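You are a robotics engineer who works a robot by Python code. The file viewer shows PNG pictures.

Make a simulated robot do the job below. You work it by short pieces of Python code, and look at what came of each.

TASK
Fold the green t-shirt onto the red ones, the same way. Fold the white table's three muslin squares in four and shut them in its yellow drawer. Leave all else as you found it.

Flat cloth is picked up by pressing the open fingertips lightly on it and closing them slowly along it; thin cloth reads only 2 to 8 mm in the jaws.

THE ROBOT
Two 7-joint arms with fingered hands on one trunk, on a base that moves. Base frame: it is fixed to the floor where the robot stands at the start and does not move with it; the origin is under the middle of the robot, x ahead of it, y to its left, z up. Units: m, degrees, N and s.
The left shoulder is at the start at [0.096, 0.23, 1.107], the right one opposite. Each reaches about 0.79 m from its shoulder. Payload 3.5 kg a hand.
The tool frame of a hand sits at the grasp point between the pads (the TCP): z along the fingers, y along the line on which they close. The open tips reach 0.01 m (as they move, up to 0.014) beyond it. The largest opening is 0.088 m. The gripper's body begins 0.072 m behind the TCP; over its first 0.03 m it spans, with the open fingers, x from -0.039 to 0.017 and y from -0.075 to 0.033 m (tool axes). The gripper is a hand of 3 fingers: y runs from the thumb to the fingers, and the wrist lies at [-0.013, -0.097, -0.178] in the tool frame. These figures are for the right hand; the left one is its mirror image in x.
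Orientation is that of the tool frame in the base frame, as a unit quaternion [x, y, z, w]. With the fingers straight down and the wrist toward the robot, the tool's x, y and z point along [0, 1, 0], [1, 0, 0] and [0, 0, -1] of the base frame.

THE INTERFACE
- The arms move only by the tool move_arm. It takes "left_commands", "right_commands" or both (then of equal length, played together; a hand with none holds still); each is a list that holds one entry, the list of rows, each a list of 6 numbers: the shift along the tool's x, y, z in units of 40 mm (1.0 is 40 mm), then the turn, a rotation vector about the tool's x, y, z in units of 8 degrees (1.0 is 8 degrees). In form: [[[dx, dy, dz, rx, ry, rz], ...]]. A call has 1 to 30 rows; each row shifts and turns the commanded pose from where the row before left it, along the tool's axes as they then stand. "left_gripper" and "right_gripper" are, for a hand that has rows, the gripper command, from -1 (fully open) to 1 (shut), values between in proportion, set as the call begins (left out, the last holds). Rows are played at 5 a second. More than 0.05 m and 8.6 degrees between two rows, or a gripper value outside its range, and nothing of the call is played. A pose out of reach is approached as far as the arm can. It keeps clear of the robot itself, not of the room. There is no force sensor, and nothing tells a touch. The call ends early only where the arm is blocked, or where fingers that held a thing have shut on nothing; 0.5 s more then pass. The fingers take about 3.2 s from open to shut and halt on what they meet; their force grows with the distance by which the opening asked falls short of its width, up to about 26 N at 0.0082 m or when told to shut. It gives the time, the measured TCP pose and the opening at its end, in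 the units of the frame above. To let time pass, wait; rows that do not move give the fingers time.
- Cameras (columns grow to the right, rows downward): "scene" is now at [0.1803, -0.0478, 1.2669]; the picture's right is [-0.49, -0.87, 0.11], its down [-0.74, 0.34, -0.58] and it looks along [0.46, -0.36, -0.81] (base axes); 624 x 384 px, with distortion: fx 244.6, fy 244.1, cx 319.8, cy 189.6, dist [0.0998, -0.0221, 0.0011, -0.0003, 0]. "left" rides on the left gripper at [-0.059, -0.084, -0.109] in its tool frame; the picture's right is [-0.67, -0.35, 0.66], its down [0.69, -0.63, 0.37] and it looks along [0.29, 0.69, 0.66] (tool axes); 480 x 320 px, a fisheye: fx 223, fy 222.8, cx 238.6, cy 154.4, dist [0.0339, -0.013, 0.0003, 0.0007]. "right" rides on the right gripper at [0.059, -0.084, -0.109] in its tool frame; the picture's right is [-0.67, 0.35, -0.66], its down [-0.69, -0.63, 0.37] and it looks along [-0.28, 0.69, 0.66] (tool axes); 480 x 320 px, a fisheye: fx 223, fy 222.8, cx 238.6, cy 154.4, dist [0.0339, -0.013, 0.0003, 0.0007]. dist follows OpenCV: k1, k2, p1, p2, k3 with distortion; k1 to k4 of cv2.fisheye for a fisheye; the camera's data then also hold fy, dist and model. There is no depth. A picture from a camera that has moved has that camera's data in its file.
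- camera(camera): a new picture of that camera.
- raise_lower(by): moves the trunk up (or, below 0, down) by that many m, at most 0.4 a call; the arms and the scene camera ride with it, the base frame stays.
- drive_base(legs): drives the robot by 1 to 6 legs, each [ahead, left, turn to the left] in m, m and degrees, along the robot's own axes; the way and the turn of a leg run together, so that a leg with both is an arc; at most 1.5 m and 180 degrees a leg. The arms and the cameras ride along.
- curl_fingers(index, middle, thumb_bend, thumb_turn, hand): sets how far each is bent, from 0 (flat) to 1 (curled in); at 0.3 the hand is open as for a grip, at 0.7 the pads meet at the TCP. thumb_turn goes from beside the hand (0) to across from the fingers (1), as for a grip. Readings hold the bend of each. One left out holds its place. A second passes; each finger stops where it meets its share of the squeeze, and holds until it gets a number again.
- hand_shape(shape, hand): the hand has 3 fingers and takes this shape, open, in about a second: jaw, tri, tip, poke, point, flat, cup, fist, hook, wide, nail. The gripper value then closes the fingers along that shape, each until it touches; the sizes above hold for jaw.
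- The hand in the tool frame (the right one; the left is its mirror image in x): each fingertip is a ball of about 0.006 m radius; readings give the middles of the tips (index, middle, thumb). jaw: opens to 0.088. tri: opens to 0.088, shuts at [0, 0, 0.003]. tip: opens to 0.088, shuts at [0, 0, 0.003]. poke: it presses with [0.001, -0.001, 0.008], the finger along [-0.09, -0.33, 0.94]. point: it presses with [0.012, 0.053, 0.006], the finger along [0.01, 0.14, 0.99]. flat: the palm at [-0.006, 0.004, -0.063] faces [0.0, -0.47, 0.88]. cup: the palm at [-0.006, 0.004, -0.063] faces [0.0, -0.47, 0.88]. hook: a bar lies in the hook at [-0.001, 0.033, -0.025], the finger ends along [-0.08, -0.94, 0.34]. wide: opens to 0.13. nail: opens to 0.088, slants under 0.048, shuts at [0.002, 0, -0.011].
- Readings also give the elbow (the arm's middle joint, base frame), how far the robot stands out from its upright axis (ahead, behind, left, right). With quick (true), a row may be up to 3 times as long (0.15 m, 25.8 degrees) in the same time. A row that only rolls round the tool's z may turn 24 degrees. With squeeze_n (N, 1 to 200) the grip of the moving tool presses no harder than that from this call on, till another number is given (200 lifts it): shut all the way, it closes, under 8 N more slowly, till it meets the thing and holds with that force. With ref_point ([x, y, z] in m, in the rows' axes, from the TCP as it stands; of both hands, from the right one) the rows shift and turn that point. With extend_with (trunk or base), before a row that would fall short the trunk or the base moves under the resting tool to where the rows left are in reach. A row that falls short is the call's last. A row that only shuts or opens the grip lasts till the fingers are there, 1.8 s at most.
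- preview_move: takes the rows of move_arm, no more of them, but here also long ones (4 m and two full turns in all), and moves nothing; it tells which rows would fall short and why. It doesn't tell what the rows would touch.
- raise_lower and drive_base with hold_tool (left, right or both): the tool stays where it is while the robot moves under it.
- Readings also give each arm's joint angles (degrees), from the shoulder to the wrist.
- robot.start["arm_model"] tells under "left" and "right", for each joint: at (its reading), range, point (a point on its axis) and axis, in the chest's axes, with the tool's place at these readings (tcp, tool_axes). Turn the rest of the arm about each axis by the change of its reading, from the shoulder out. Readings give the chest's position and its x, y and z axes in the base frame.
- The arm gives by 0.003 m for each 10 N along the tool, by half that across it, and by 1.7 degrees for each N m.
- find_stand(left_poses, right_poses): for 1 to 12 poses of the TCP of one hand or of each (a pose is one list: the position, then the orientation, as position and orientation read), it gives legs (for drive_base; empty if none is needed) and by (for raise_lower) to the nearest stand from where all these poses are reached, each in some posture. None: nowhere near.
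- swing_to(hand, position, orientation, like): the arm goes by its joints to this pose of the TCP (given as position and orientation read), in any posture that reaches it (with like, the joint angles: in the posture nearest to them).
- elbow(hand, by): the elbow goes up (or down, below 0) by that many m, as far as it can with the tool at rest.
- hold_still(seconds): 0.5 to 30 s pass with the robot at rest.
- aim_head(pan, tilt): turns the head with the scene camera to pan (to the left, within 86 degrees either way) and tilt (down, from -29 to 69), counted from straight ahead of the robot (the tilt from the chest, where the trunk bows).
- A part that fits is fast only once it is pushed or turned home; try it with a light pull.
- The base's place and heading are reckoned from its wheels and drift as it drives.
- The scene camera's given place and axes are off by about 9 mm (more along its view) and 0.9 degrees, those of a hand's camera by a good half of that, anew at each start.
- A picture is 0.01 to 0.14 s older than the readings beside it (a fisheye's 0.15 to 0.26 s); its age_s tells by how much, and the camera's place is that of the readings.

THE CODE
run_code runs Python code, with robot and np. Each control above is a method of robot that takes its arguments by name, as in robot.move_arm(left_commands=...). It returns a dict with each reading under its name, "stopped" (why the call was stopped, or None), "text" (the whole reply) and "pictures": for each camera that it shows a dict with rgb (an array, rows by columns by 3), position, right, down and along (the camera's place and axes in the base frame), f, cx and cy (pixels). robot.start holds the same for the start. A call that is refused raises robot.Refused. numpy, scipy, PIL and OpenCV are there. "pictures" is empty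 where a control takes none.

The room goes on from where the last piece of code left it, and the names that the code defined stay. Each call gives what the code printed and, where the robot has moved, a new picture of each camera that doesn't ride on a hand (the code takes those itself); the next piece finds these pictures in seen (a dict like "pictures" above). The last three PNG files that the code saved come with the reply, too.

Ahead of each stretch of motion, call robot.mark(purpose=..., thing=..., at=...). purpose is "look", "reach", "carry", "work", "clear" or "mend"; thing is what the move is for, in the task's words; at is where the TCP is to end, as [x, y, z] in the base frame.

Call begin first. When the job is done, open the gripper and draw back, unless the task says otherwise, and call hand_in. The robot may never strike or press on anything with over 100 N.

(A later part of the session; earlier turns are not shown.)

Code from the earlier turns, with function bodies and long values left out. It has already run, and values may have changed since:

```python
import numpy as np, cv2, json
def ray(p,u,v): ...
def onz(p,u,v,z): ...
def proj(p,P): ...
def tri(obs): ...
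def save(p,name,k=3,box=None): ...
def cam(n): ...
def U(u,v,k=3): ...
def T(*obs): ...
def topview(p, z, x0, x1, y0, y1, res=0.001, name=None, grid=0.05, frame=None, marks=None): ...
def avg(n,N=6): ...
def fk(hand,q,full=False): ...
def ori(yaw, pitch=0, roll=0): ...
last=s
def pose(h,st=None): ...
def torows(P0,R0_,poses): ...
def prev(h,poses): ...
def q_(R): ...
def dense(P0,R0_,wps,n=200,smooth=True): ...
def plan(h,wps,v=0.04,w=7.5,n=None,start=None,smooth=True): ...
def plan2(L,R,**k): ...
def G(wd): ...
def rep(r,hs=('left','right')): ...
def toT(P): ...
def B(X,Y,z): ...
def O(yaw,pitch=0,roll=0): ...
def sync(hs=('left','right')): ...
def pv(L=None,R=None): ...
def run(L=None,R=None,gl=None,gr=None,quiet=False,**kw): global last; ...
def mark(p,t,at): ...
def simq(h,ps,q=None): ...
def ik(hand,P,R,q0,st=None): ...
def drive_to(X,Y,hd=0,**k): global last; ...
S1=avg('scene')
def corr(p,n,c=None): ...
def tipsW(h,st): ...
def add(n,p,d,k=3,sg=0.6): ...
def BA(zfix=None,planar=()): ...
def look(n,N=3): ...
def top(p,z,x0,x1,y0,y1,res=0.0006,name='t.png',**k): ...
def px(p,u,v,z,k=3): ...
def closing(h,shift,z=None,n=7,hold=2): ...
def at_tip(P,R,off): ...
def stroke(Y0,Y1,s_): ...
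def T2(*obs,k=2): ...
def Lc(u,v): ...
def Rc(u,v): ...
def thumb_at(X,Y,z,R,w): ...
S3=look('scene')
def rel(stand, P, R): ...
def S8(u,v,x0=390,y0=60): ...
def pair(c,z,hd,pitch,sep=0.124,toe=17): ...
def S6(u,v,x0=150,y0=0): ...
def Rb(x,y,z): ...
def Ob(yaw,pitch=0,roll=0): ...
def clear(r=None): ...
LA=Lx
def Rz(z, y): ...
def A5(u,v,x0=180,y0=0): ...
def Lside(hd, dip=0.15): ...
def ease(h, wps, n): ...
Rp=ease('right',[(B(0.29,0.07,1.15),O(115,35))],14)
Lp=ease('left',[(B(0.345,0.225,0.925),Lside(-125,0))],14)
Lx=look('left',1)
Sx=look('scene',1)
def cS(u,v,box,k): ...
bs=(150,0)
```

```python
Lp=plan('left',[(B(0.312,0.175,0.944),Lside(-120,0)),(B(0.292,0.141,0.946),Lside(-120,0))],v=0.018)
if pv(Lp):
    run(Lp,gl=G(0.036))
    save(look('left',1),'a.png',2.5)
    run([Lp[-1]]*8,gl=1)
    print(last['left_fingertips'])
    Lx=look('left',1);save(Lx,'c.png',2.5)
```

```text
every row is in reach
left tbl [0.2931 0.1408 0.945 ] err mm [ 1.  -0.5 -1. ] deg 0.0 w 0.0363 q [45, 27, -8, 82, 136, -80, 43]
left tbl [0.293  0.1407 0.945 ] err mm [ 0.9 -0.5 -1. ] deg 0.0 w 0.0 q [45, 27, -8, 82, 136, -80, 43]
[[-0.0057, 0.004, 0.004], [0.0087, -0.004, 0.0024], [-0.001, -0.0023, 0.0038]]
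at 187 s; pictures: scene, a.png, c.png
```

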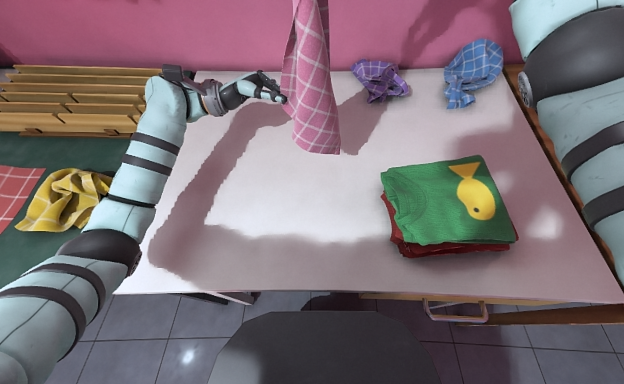

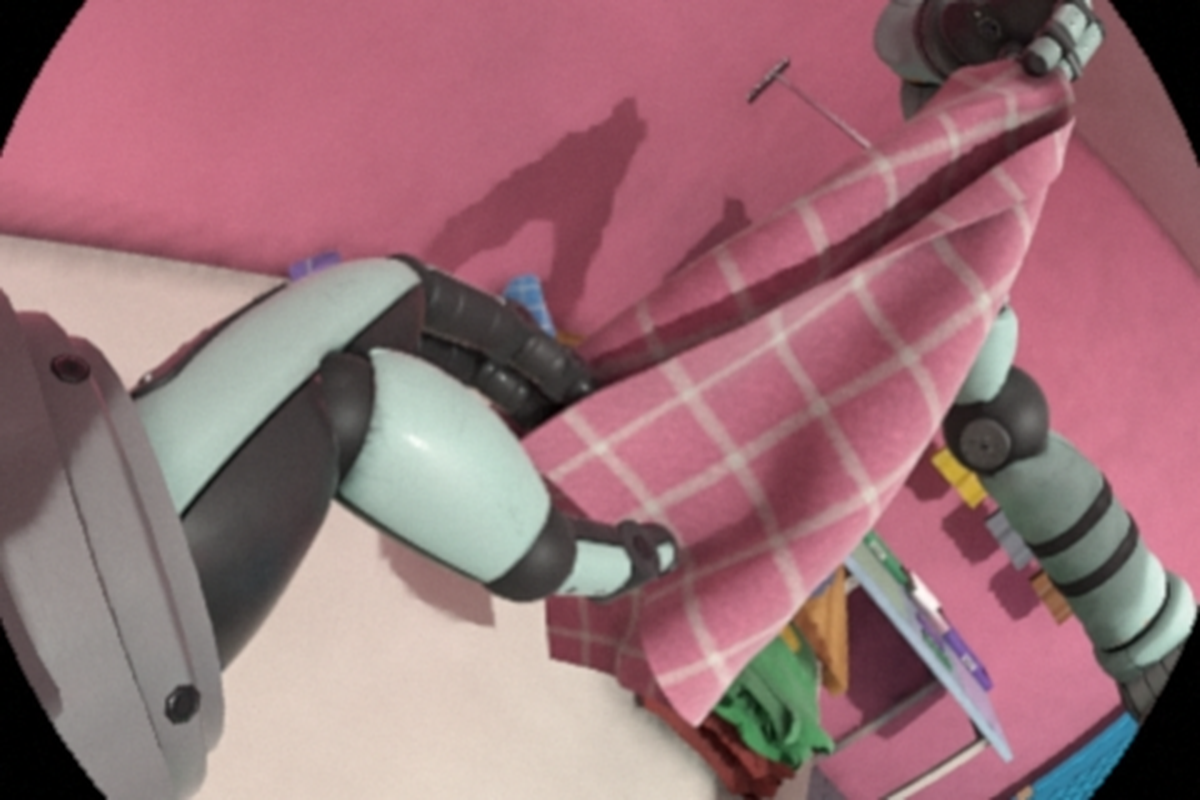

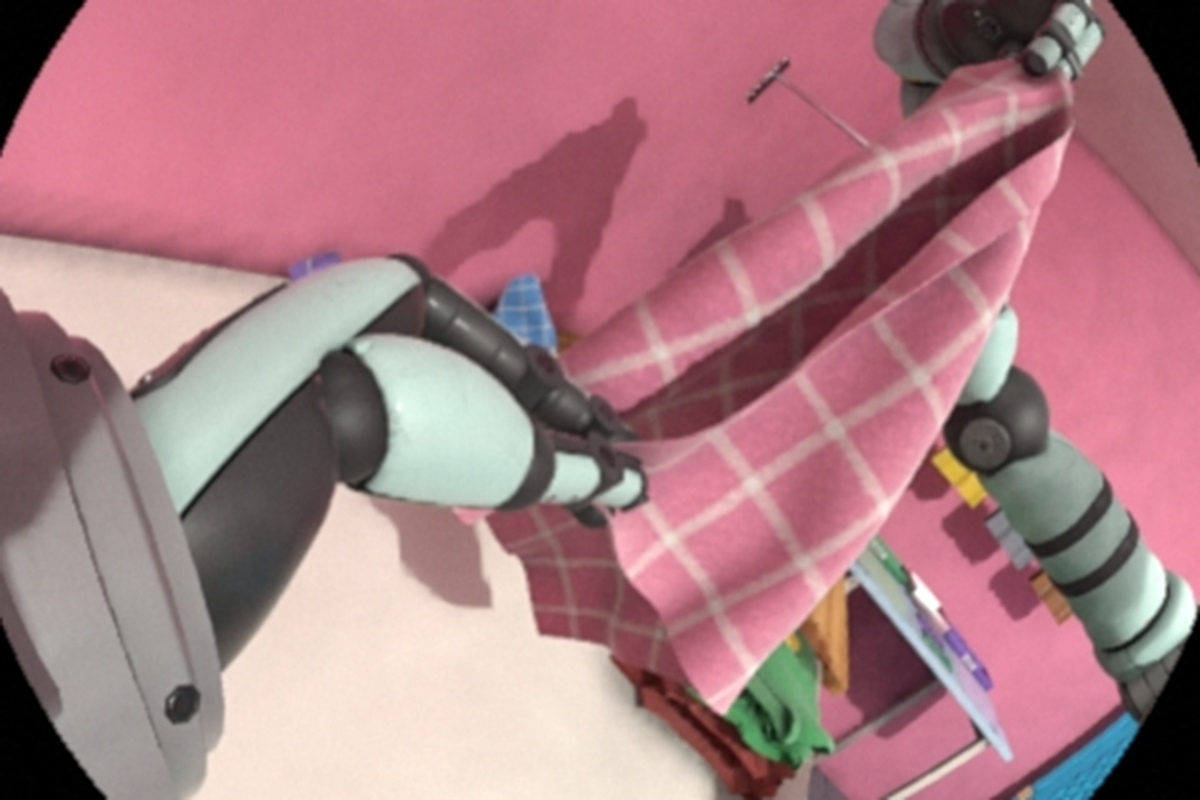

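```python
mark('work','pink muslin square',B(0.31,0.295,0.78))
Lw=[(B(0.285,0.215,0.99),Rz((-0.2,-0.75,-0.6),(0.95,-0.3,0))),(B(0.25,0.294,1.05),O(-20,15,-15))]
Rw=[(B(0.275,0.07,1.12),O(85,30)),(B(0.25,0.086,1.05),O(55,20))]
Lp=ease('left',Lw,15);Rp=ease('right',Rw,15)
print(max(np.linalg.norm(a[0]-b[0]) for a,b in zip(Lp,Rp)))
if pv(Lp,Rp):
    run(Lp+[Lp[-1]]*4,Rp+[Rp[-1]]*4);clear()
    Lx=look('left',1);Sx=look('scene',1);Rx=look('right',1)
    save(Lx,'b.png',2.5);save(Rx,'c.png',2.5);save(Sx,'a.png',4,(100,0,420,200))
```

```text
0.21567467300111096
every row is in reach
left tbl [0.2501 0.2936 1.0495] err mm [ 0.  -0.4 -0.5] deg 0.3 w 0.0 q [48, 70, -1, 123, 104, -88, 61]
right tbl [0.2497 0.0856 1.0495] err mm [-0.4 -0.3 -0.5] deg 0.2 w 0.0 q [74, 36, -27, 116, 89, -94, 50]
left elbow [-0.018  0.57   1.022] wrist [0.138 0.396 1.189]
right elbow [ 0.12  -0.259  1.   ] wrist [ 0.171 -0.045  1.186]
at 193 s; pictures: scene, b.png, c.png, a.png
```

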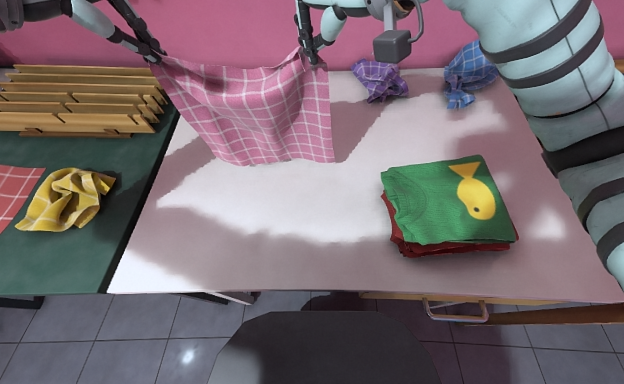

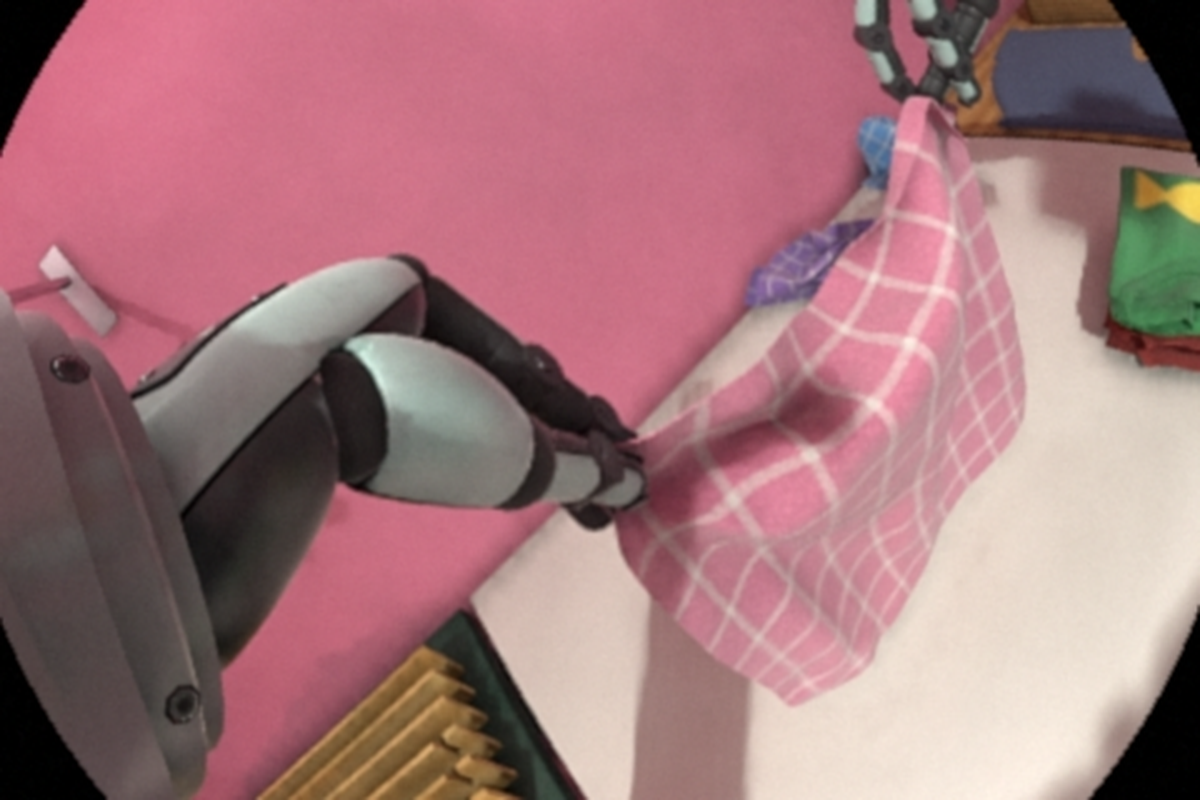

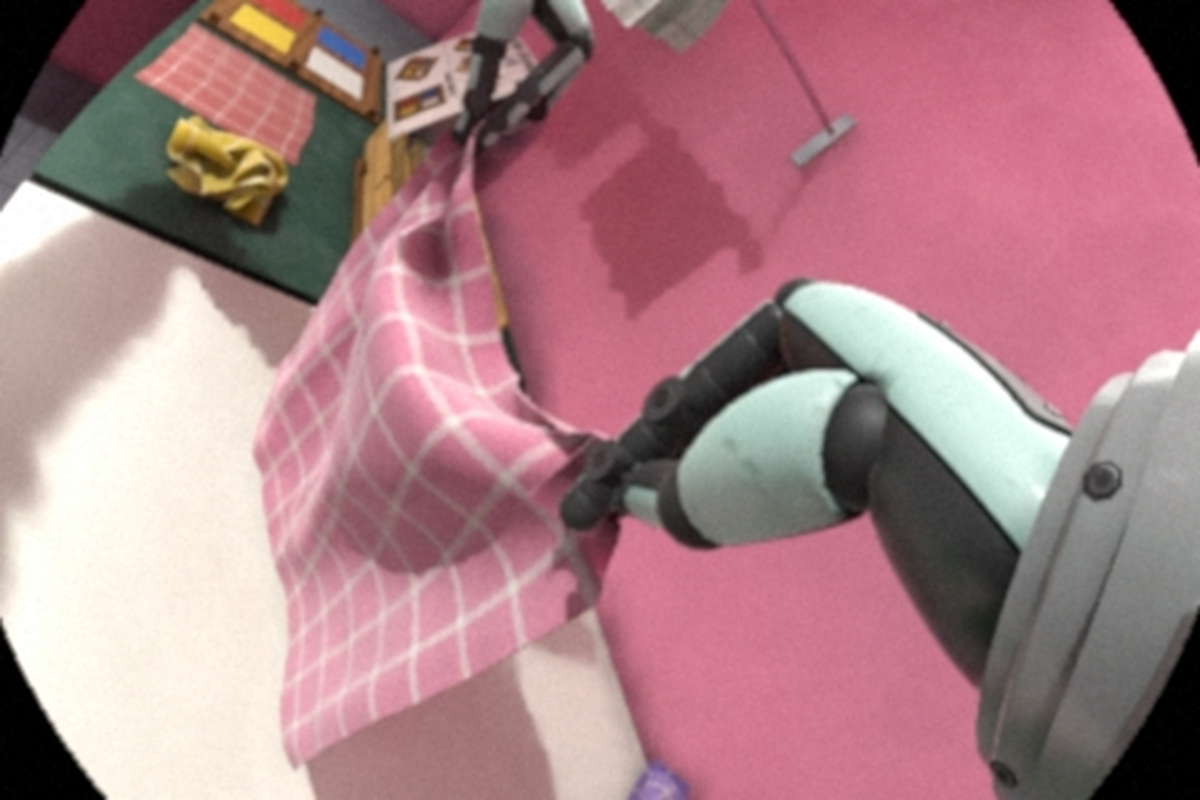

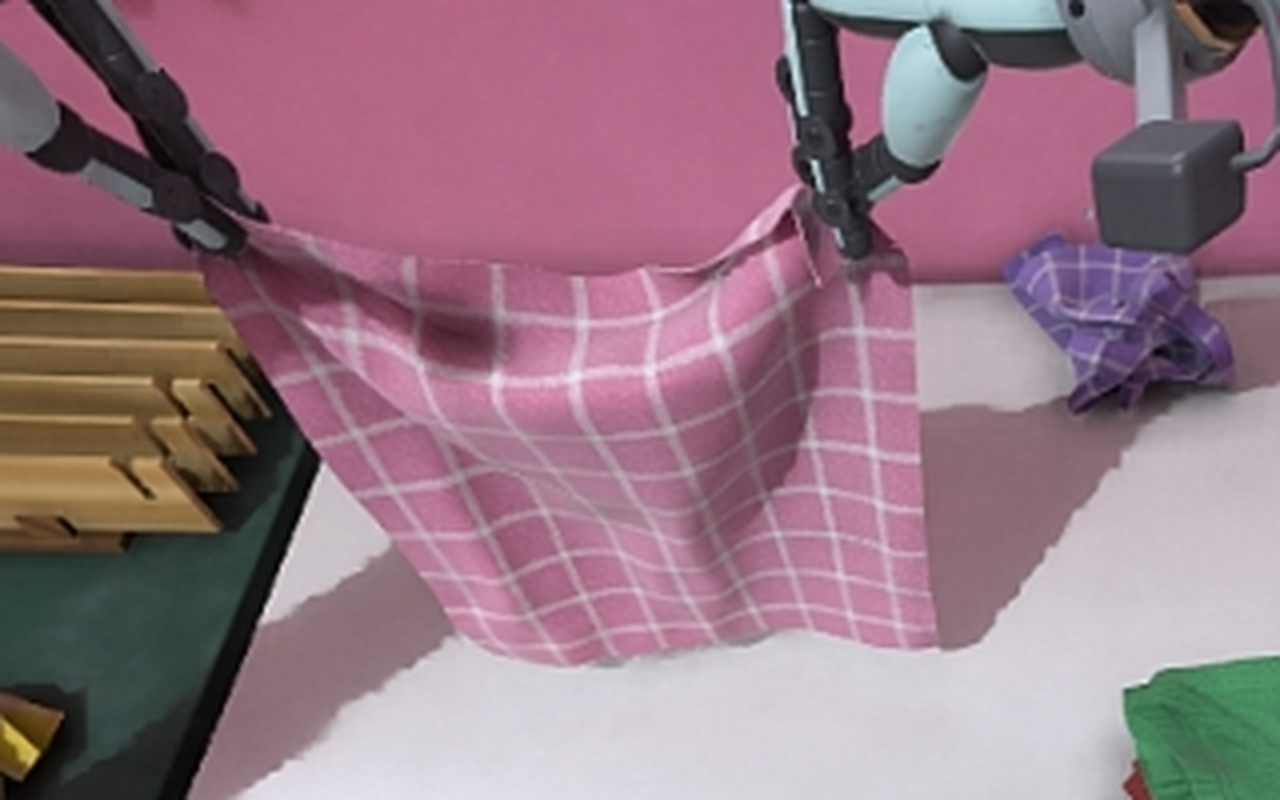

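```python
def cS2(u,v,box,k): return ((box[0]+u/k)*2.5,(box[1]+v/k)*2.5)
bs=(100,0)
print('botR',T2((Sx,*cS2(940,648,bs,4)),(Rx,297,768),k=2.5))
print('botL',T2((Lx,795,706),(Rx,253,455),k=2.5))
print('cross',T2((Sx,*cS2(497,383,bs,4)),(Lx,812,455),k=2.5),T2((Sx,*cS2(578,378,bs,4)),(Lx,876,405),k=2.5),T2((Sx,*cS2(653,372,bs,4)),(Lx,917,347),k=2.5))
save(Sx,'a.png',10,(255,20,355,110));save(Rx,'b.png',8,(170,140,290,280));save(Lx,'c.png',10,(325,0,425,100))
```

```text
botR (array([0.2708, 0.0425, 0.7752]), array([0.0005, 0.0005]))
botL (array([0.2875, 0.3025, 0.7193]), array([0.0126, 0.0126]))
cross (array([0.2579, 0.2309, 0.978 ]), array([0.0005, 0.0005])) (array([0.252 , 0.1979, 0.98  ]), array([0.0052, 0.0052])) (array([0.2499, 0.1668, 0.984 ]), array([0.0058, 0.0058]))
at 193 s; pictures: a.png, b.png, c.png
```

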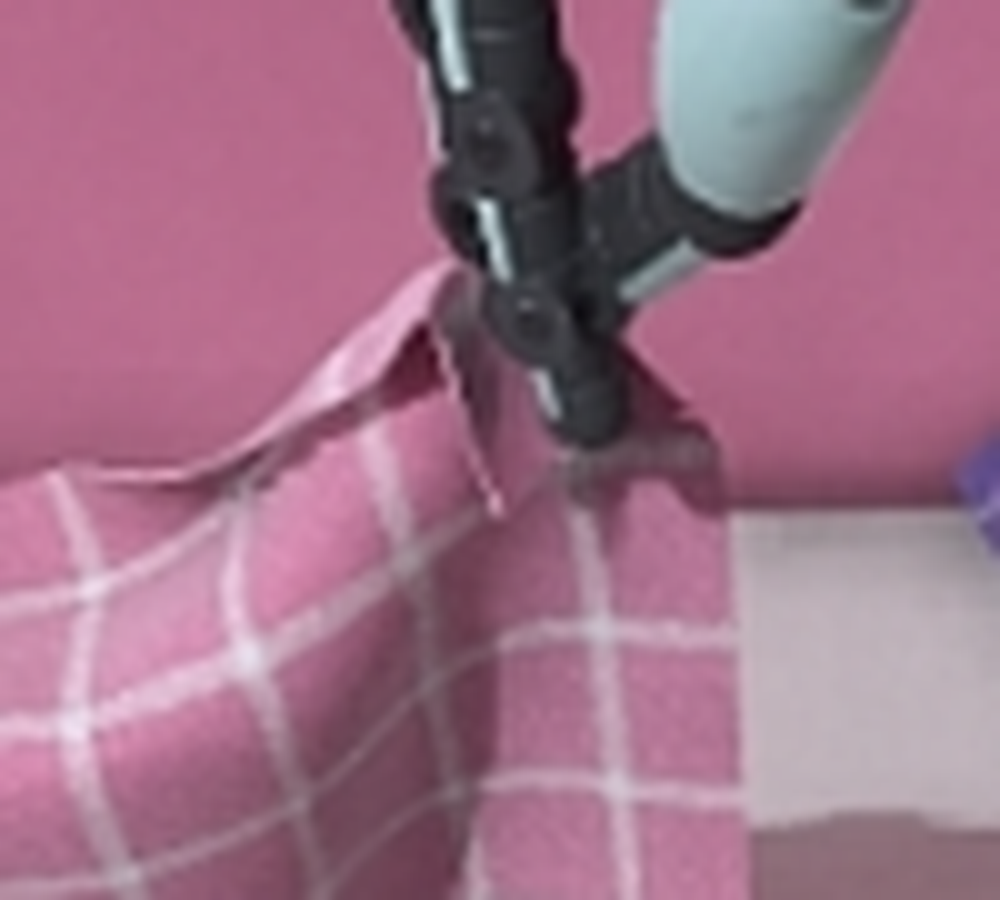

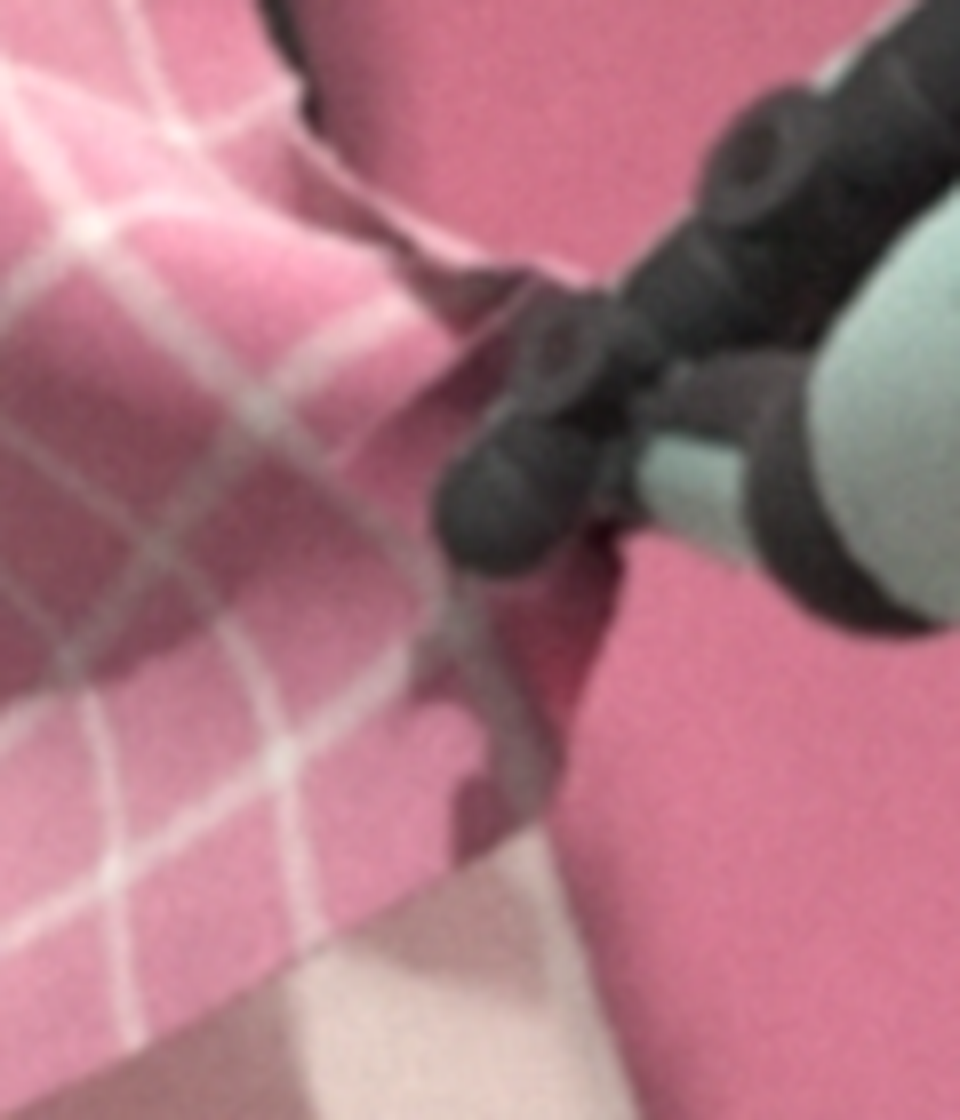

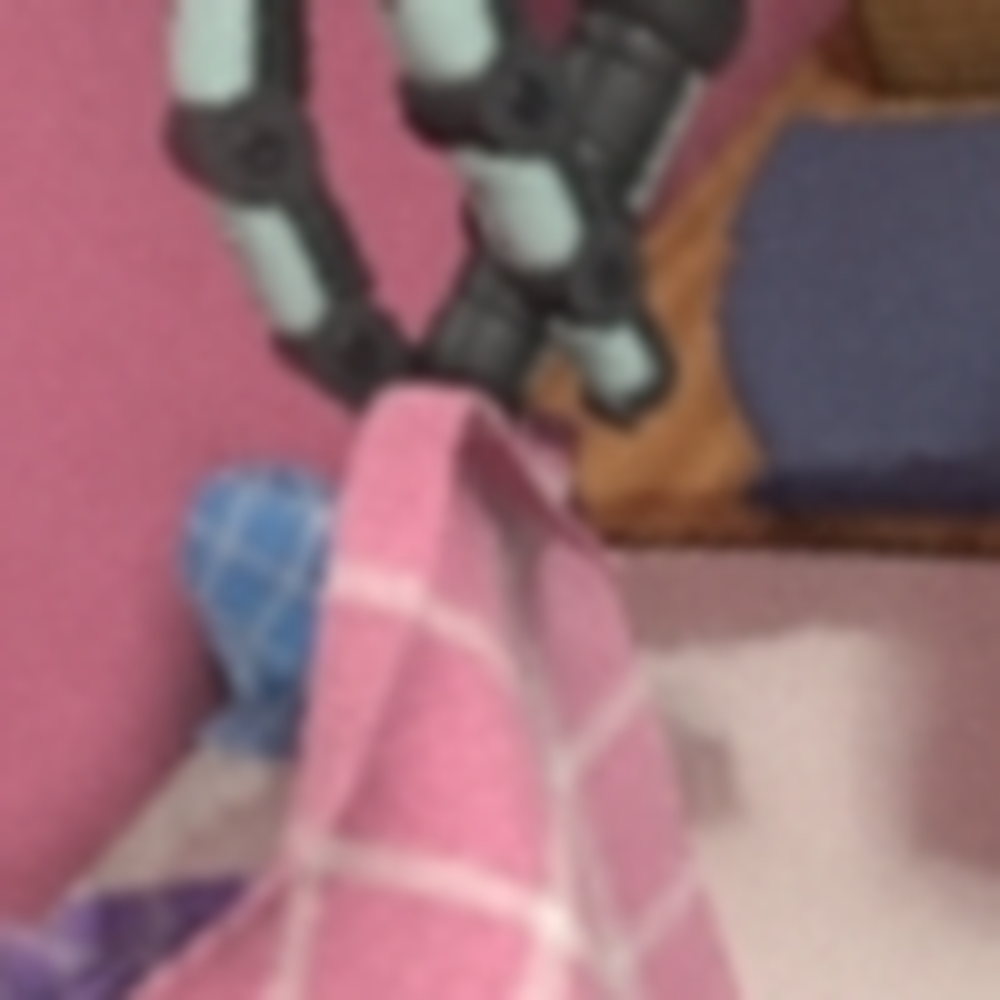

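```python
print('botR',T2((Sx,*cS2(940,648,bs,4)),(Lx,1025,405),k=2.5),T2((Rx,297,768),(Lx,1025,405),k=2.5))
print('botL',T2((Sx,*cS2(462,632,bs,4)),(Lx,795,706),k=2.5))
save(Sx,'a.png',10,(200,100,345,175));save(Lx,'c.png',7,(270,120,420,295));save(Rx,'b.png',6,(90,130,250,315))
```

```text
botR (array([0.2537, 0.0429, 0.8018]), array([0.0017, 0.0017])) (array([0.2575, 0.0414, 0.8027]), array([0.0024, 0.0024]))
botL (array([0.259 , 0.3067, 0.8152]), array([0.005, 0.005]))
at 193 s; pictures: a.png, c.png, b.png
```

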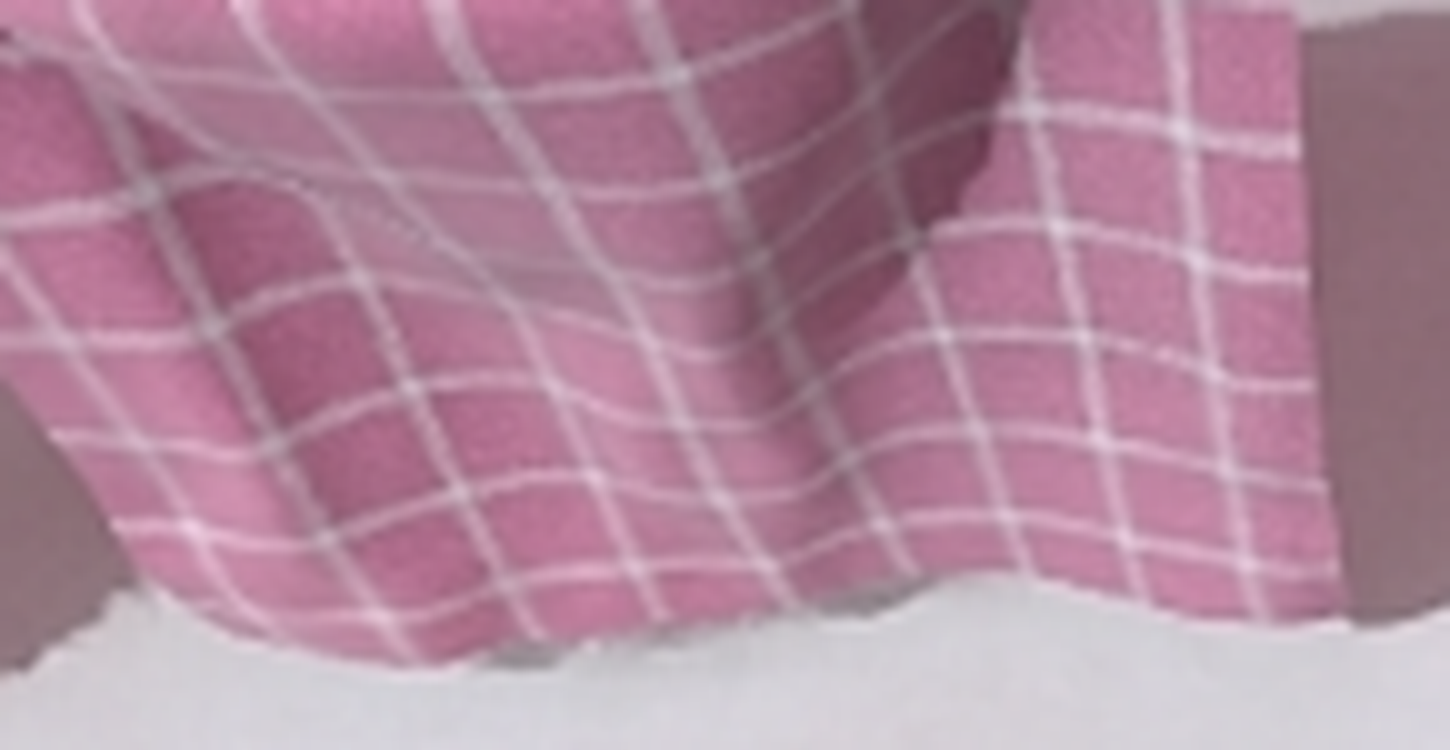

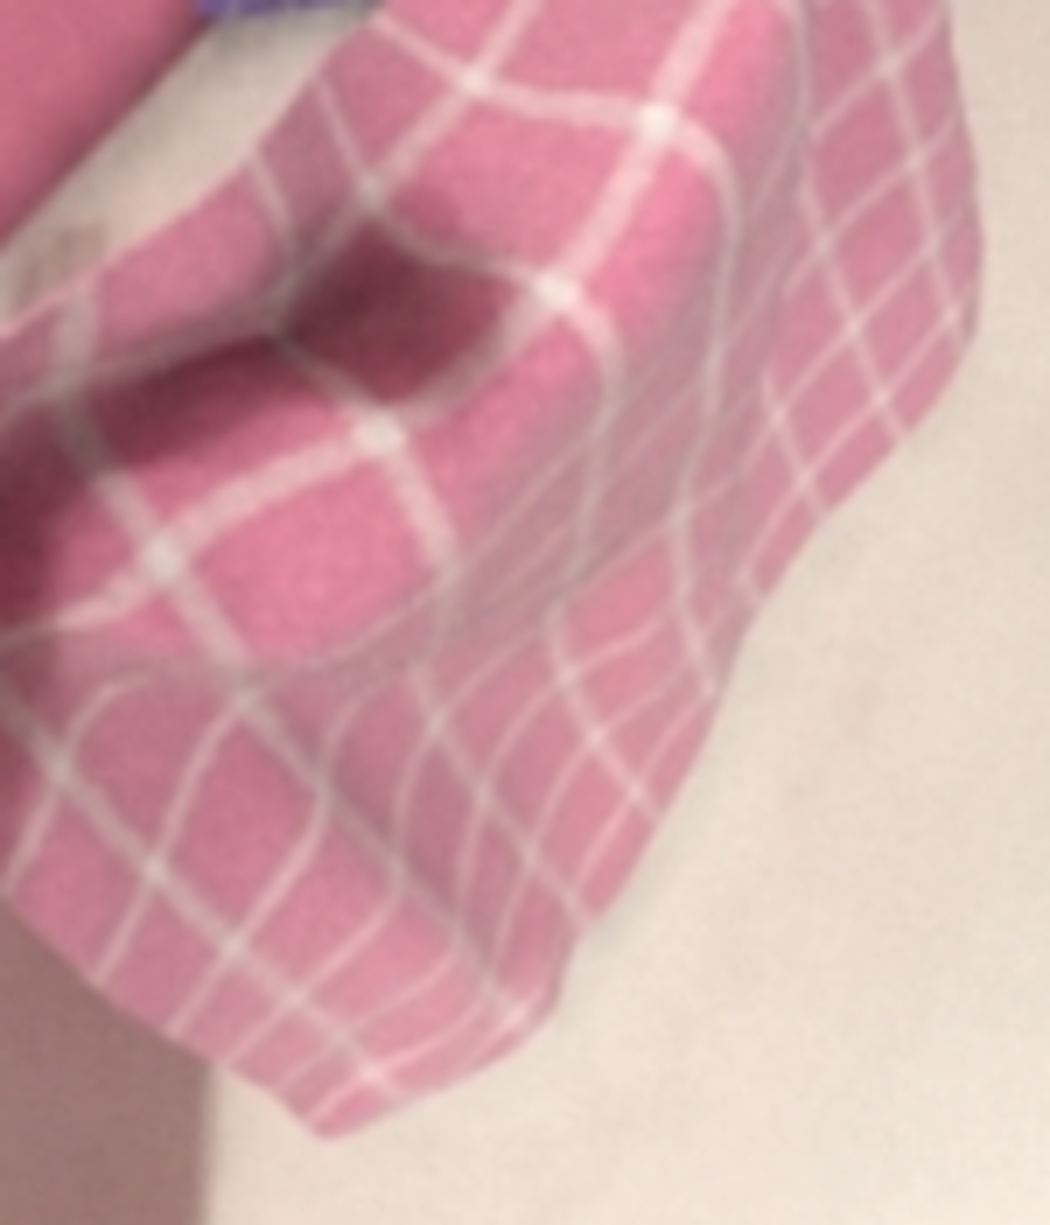

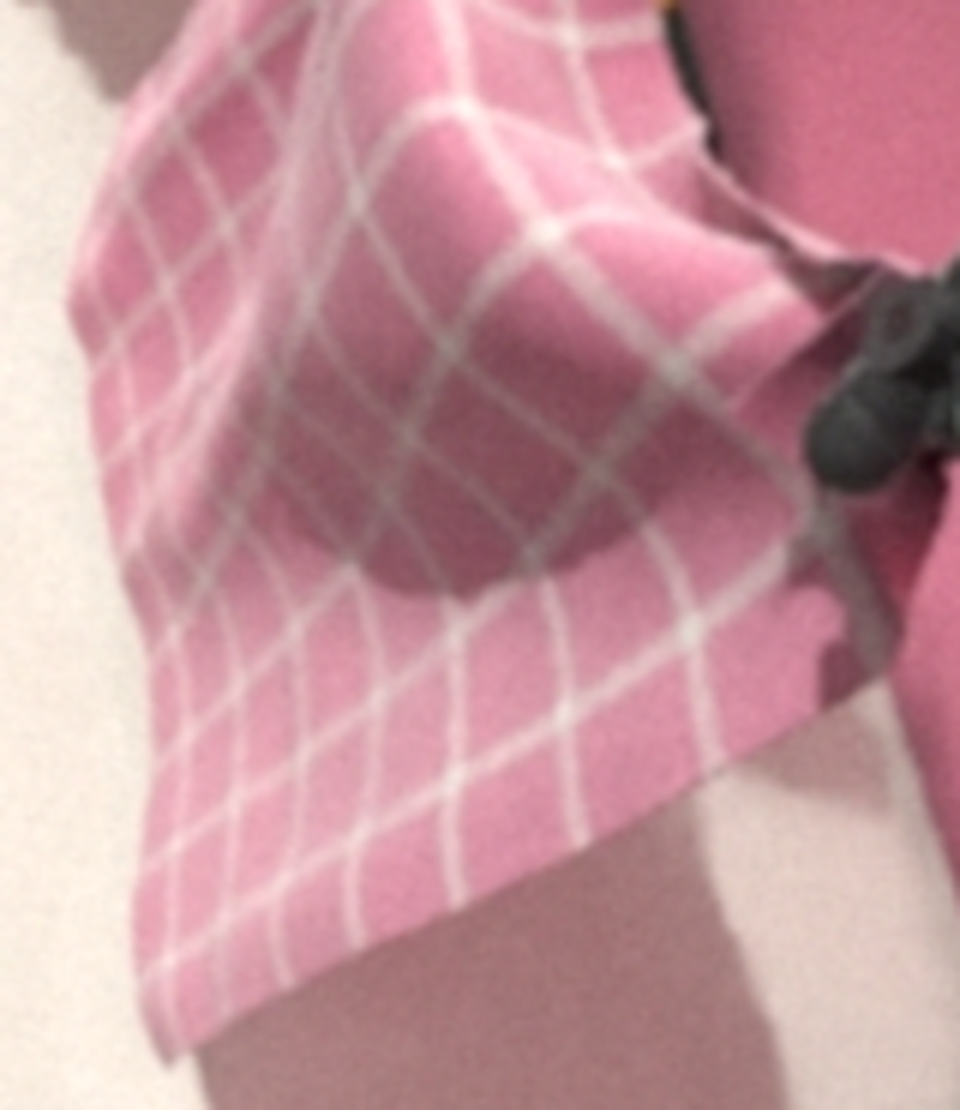

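```python
YL,YR=0.307,0.085
def slay(pts,oL,oR):
    return [(B(x,YL,z),o) for (x,z),o in zip(pts,oL)],[(B(x,YR,z),o) for (x,z),o in zip(pts,oR)]
Lw,Rw=slay([(0.255,1.025),(0.29,0.98),(0.36,0.925),(0.435,0.885)],[O(-20,12,-12)]*4,[O(45,15)]*4)
Lp,Rp=plan2(Lw,Rw,v=0.018)
if pv(Lp,Rp):
    run(Lp,Rp)
    Lx=look('left',1);Sx=look('scene',2);Rx=look('right',1)
    save(Lx,'b.png',2.5);save(Sx,'a.png',5,(170,20,400,180));top(Sx,0.763,0.2,0.55,-0.03,0.42,res=0.0005,name='c.png',grid=0.05)
```

```text
every row is in reach
left tbl [0.4356 0.3071 0.8839] err mm [ 0.6 -0.  -1.1] deg 0.2 w 0.0 q [57, 42, -15, 76, 82, -74, 21]
right tbl [0.4354 0.0843 0.8843] err mm [ 0.2 -0.7 -0.7] deg 0.2 w 0.0 q [73, 22, -33, 68, 70, -66, 14]
at 199 s; pictures: scene, b.png, a.png, c.png
```

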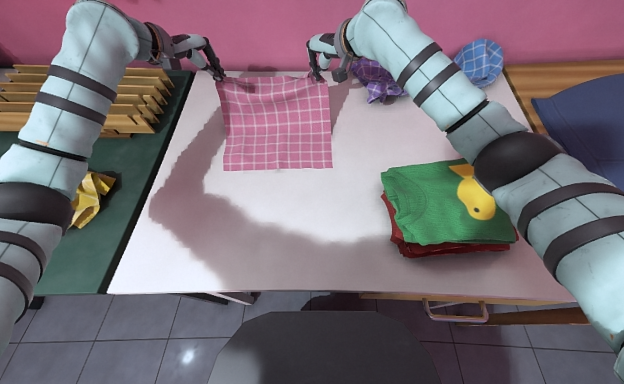

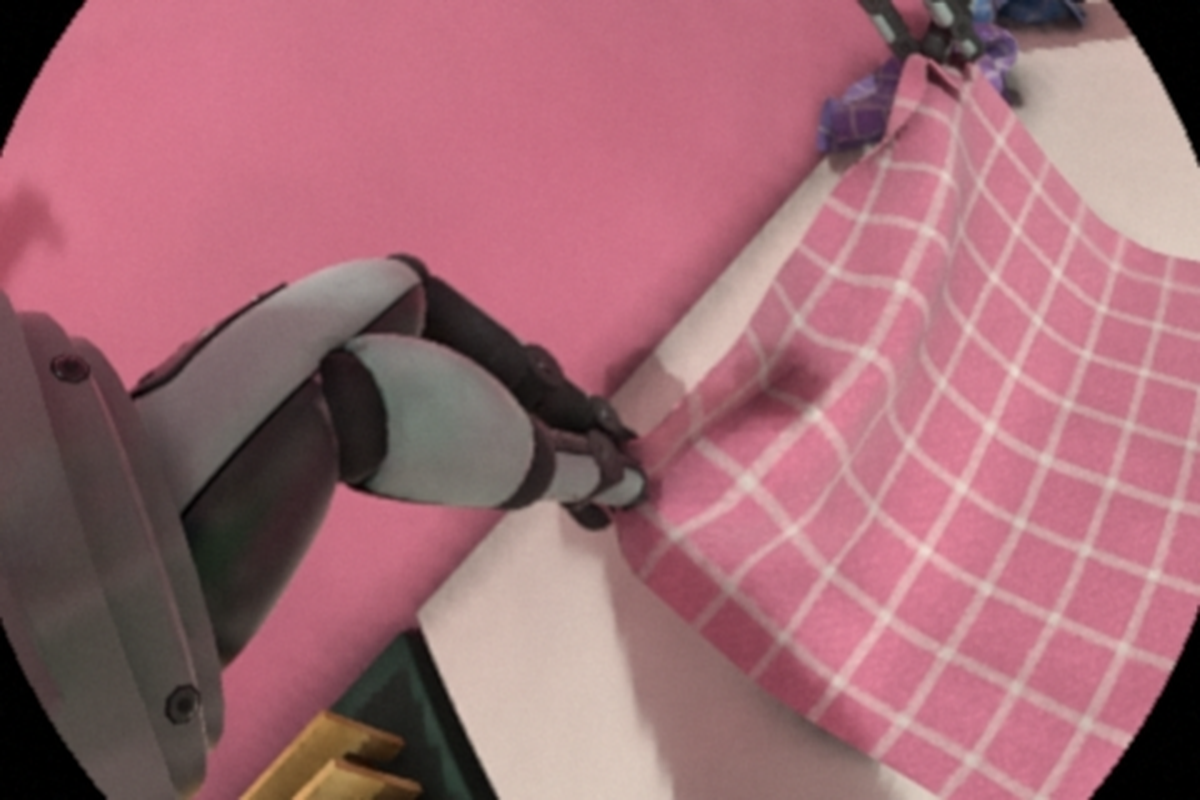

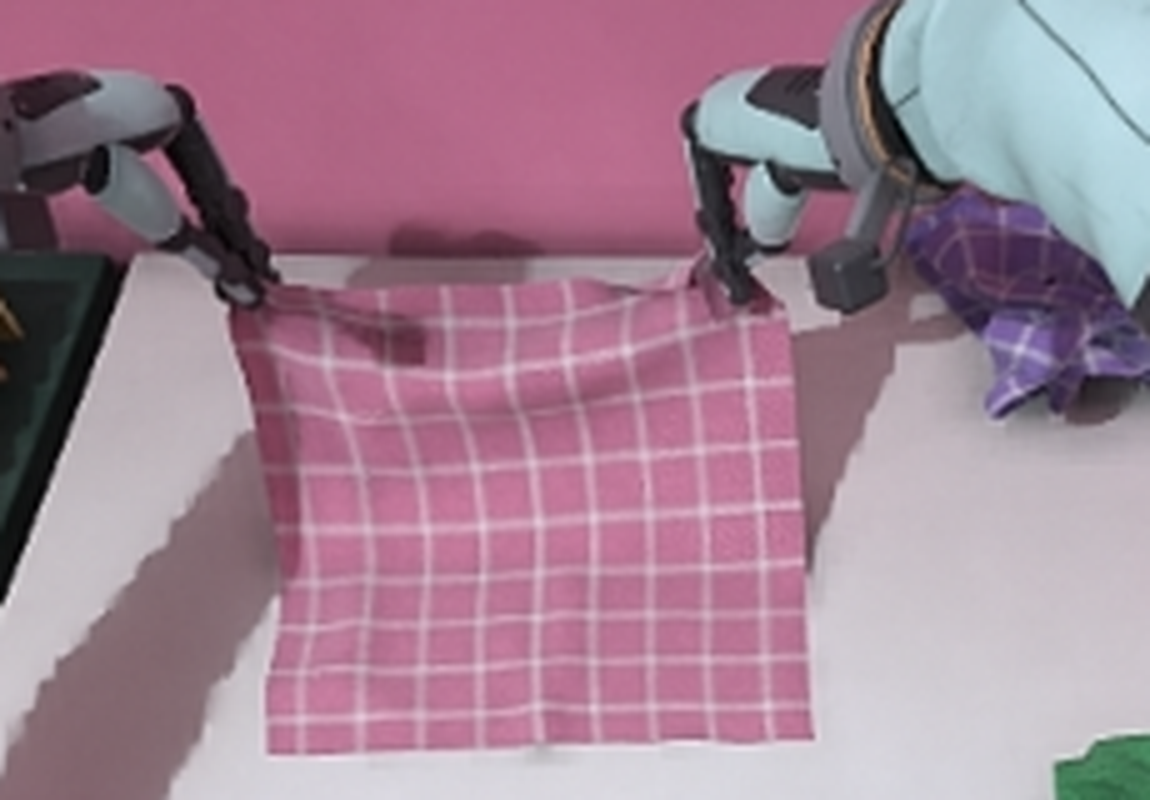

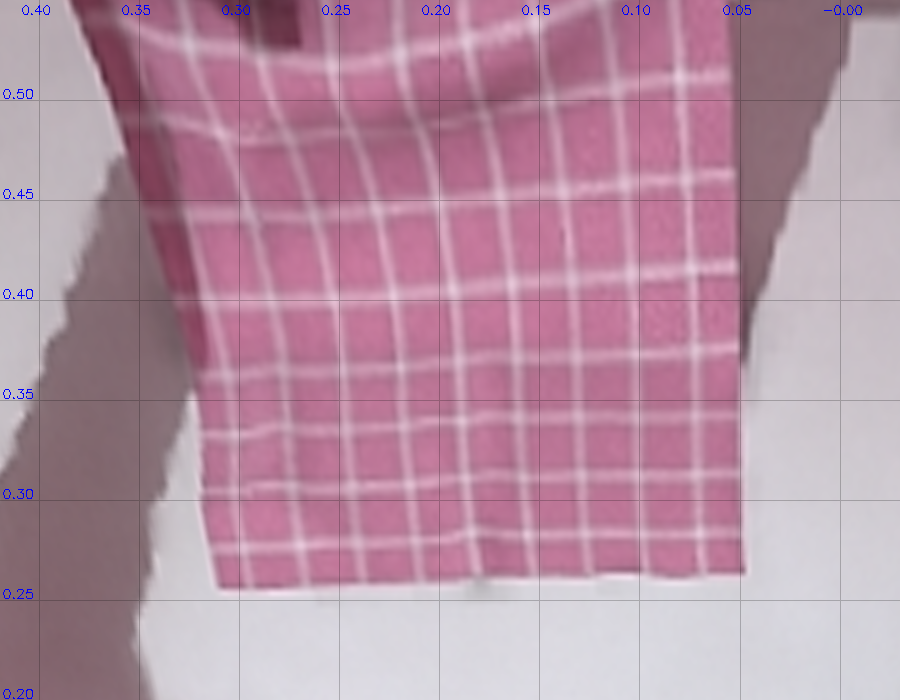

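```python
Lw=[(B(0.47,0.307,0.878),O(-20,18,-10)),(B(0.43,0.306,0.877),O(-20,20,-8)),(B(0.375,0.305,0.848),O(-20,28,-4)),(B(0.335,0.304,0.815),O(-20,35,0))]
Rw=[(B(0.473,0.085,0.88),O(40,20)),(B(0.44,0.085,0.877),O(42,20)),(B(0.39,0.084,0.848),O(45,20)),(B(0.352,0.083,0.815),O(45,20))]
Lp,Rp=plan2(Lw,Rw,v=0.018)
if pv(Lp,Rp):
    run(Lp,Rp)
    Lx=look('left',1);Sx=look('scene',2);Rx=look('right',1)
    save(Lx,'b.png',2.5);save(Sx,'a.png',5,(170,20,400,180));top(Sx,0.763,0.2,0.55,-0.03,0.42,res=0.0005,name='c.png',grid=0.05)
```

```text
every row is in reach
left tbl [0.3356 0.3042 0.8145] err mm [ 0.6  0.1 -0.5] deg 0.3 w 0.0 q [21, 35, -7, 110, 44, -44, 16]
right tbl [0.3519 0.0826 0.8143] err mm [-0.2 -0.4 -0.7] deg 0.3 w 0.0 q [53, 24, -35, 92, 54, -60, 23]
at 203 s; pictures: scene, b.png, a.png, c.png
```

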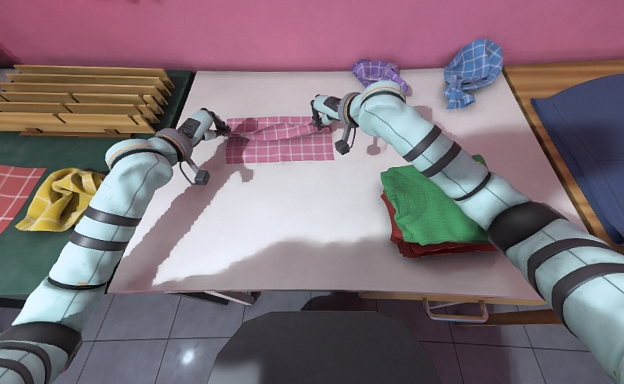

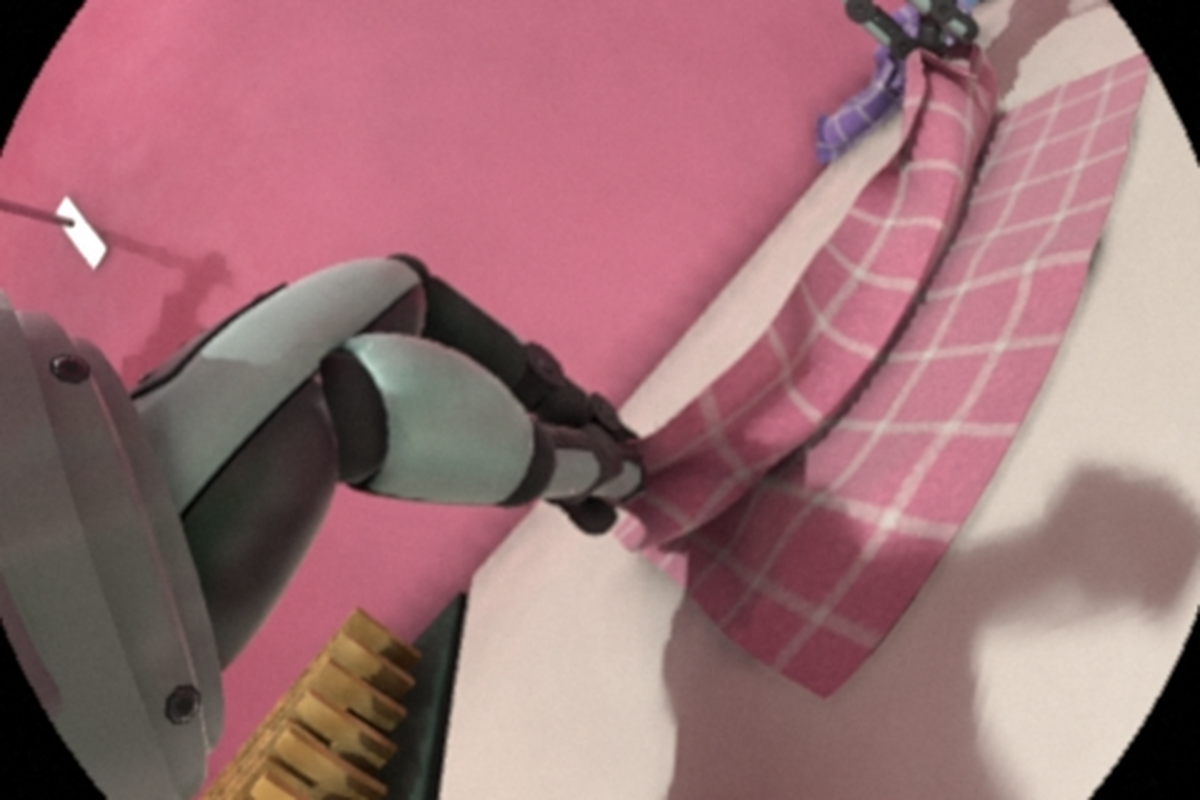

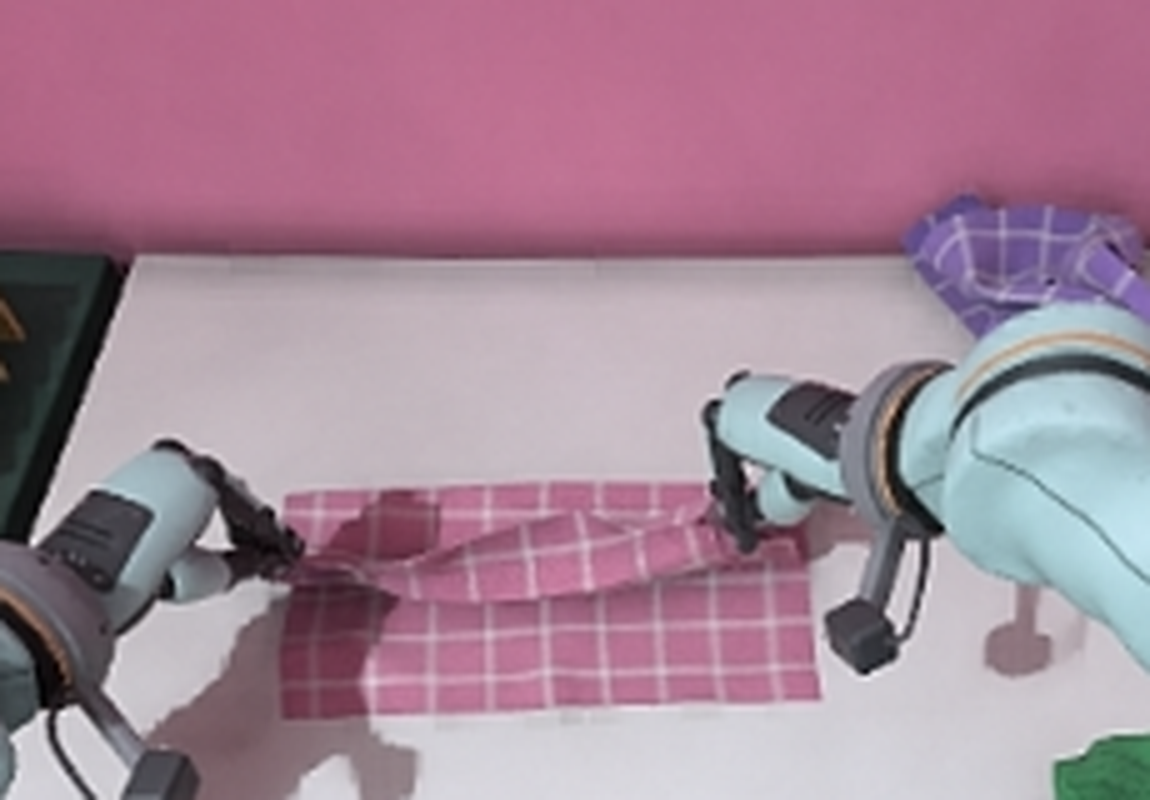

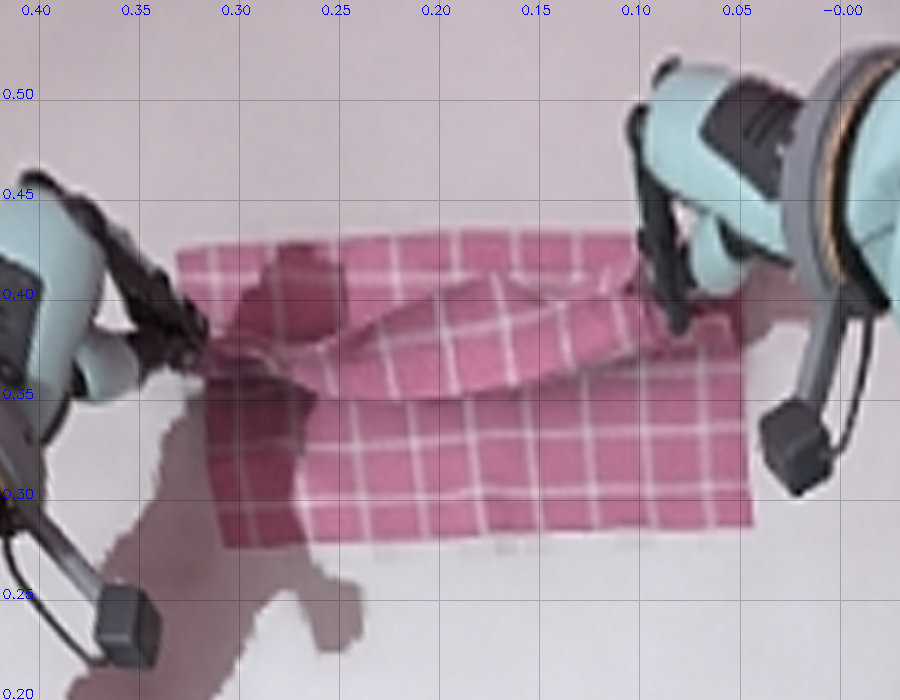

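```python
Lw=[(B(0.303,0.302,0.798),O(-20,42,0)),(B(0.288,0.300,0.784),O(-20,43,0))]
Rw=[(B(0.323,0.078,0.798),O(36,30)),(B(0.309,0.075,0.782),O(32,35))]
Lp,Rp=plan2(Lw,Rw,v=0.012,w=4)
if pv(Lp,Rp):
    run(Lp,Rp)
    Lx=look('left',1);Sx=look('scene',2);Rx=look('right',1)
    save(Lx,'b.png',2.5);save(Rx,'a.png',2.5);top(Sx,0.765,0.2,0.55,-0.03,0.42,res=0.0005,name='c.png',grid=0.05)
```

```text
every row is in reach
left tbl [0.288  0.3001 0.7836] err mm [ 0.   0.1 -0.4] deg 0.4 w 0.0 q [9, 31, -8, 113, 36, -25, 7]
right tbl [0.3098 0.0749 0.7817] err mm [ 0.7 -0.3 -0.3] deg 0.2 w 0.0 q [31, 16, -31, 103, 17, -45, 30]
at 205 s; pictures: scene, b.png, a.png, c.png
```

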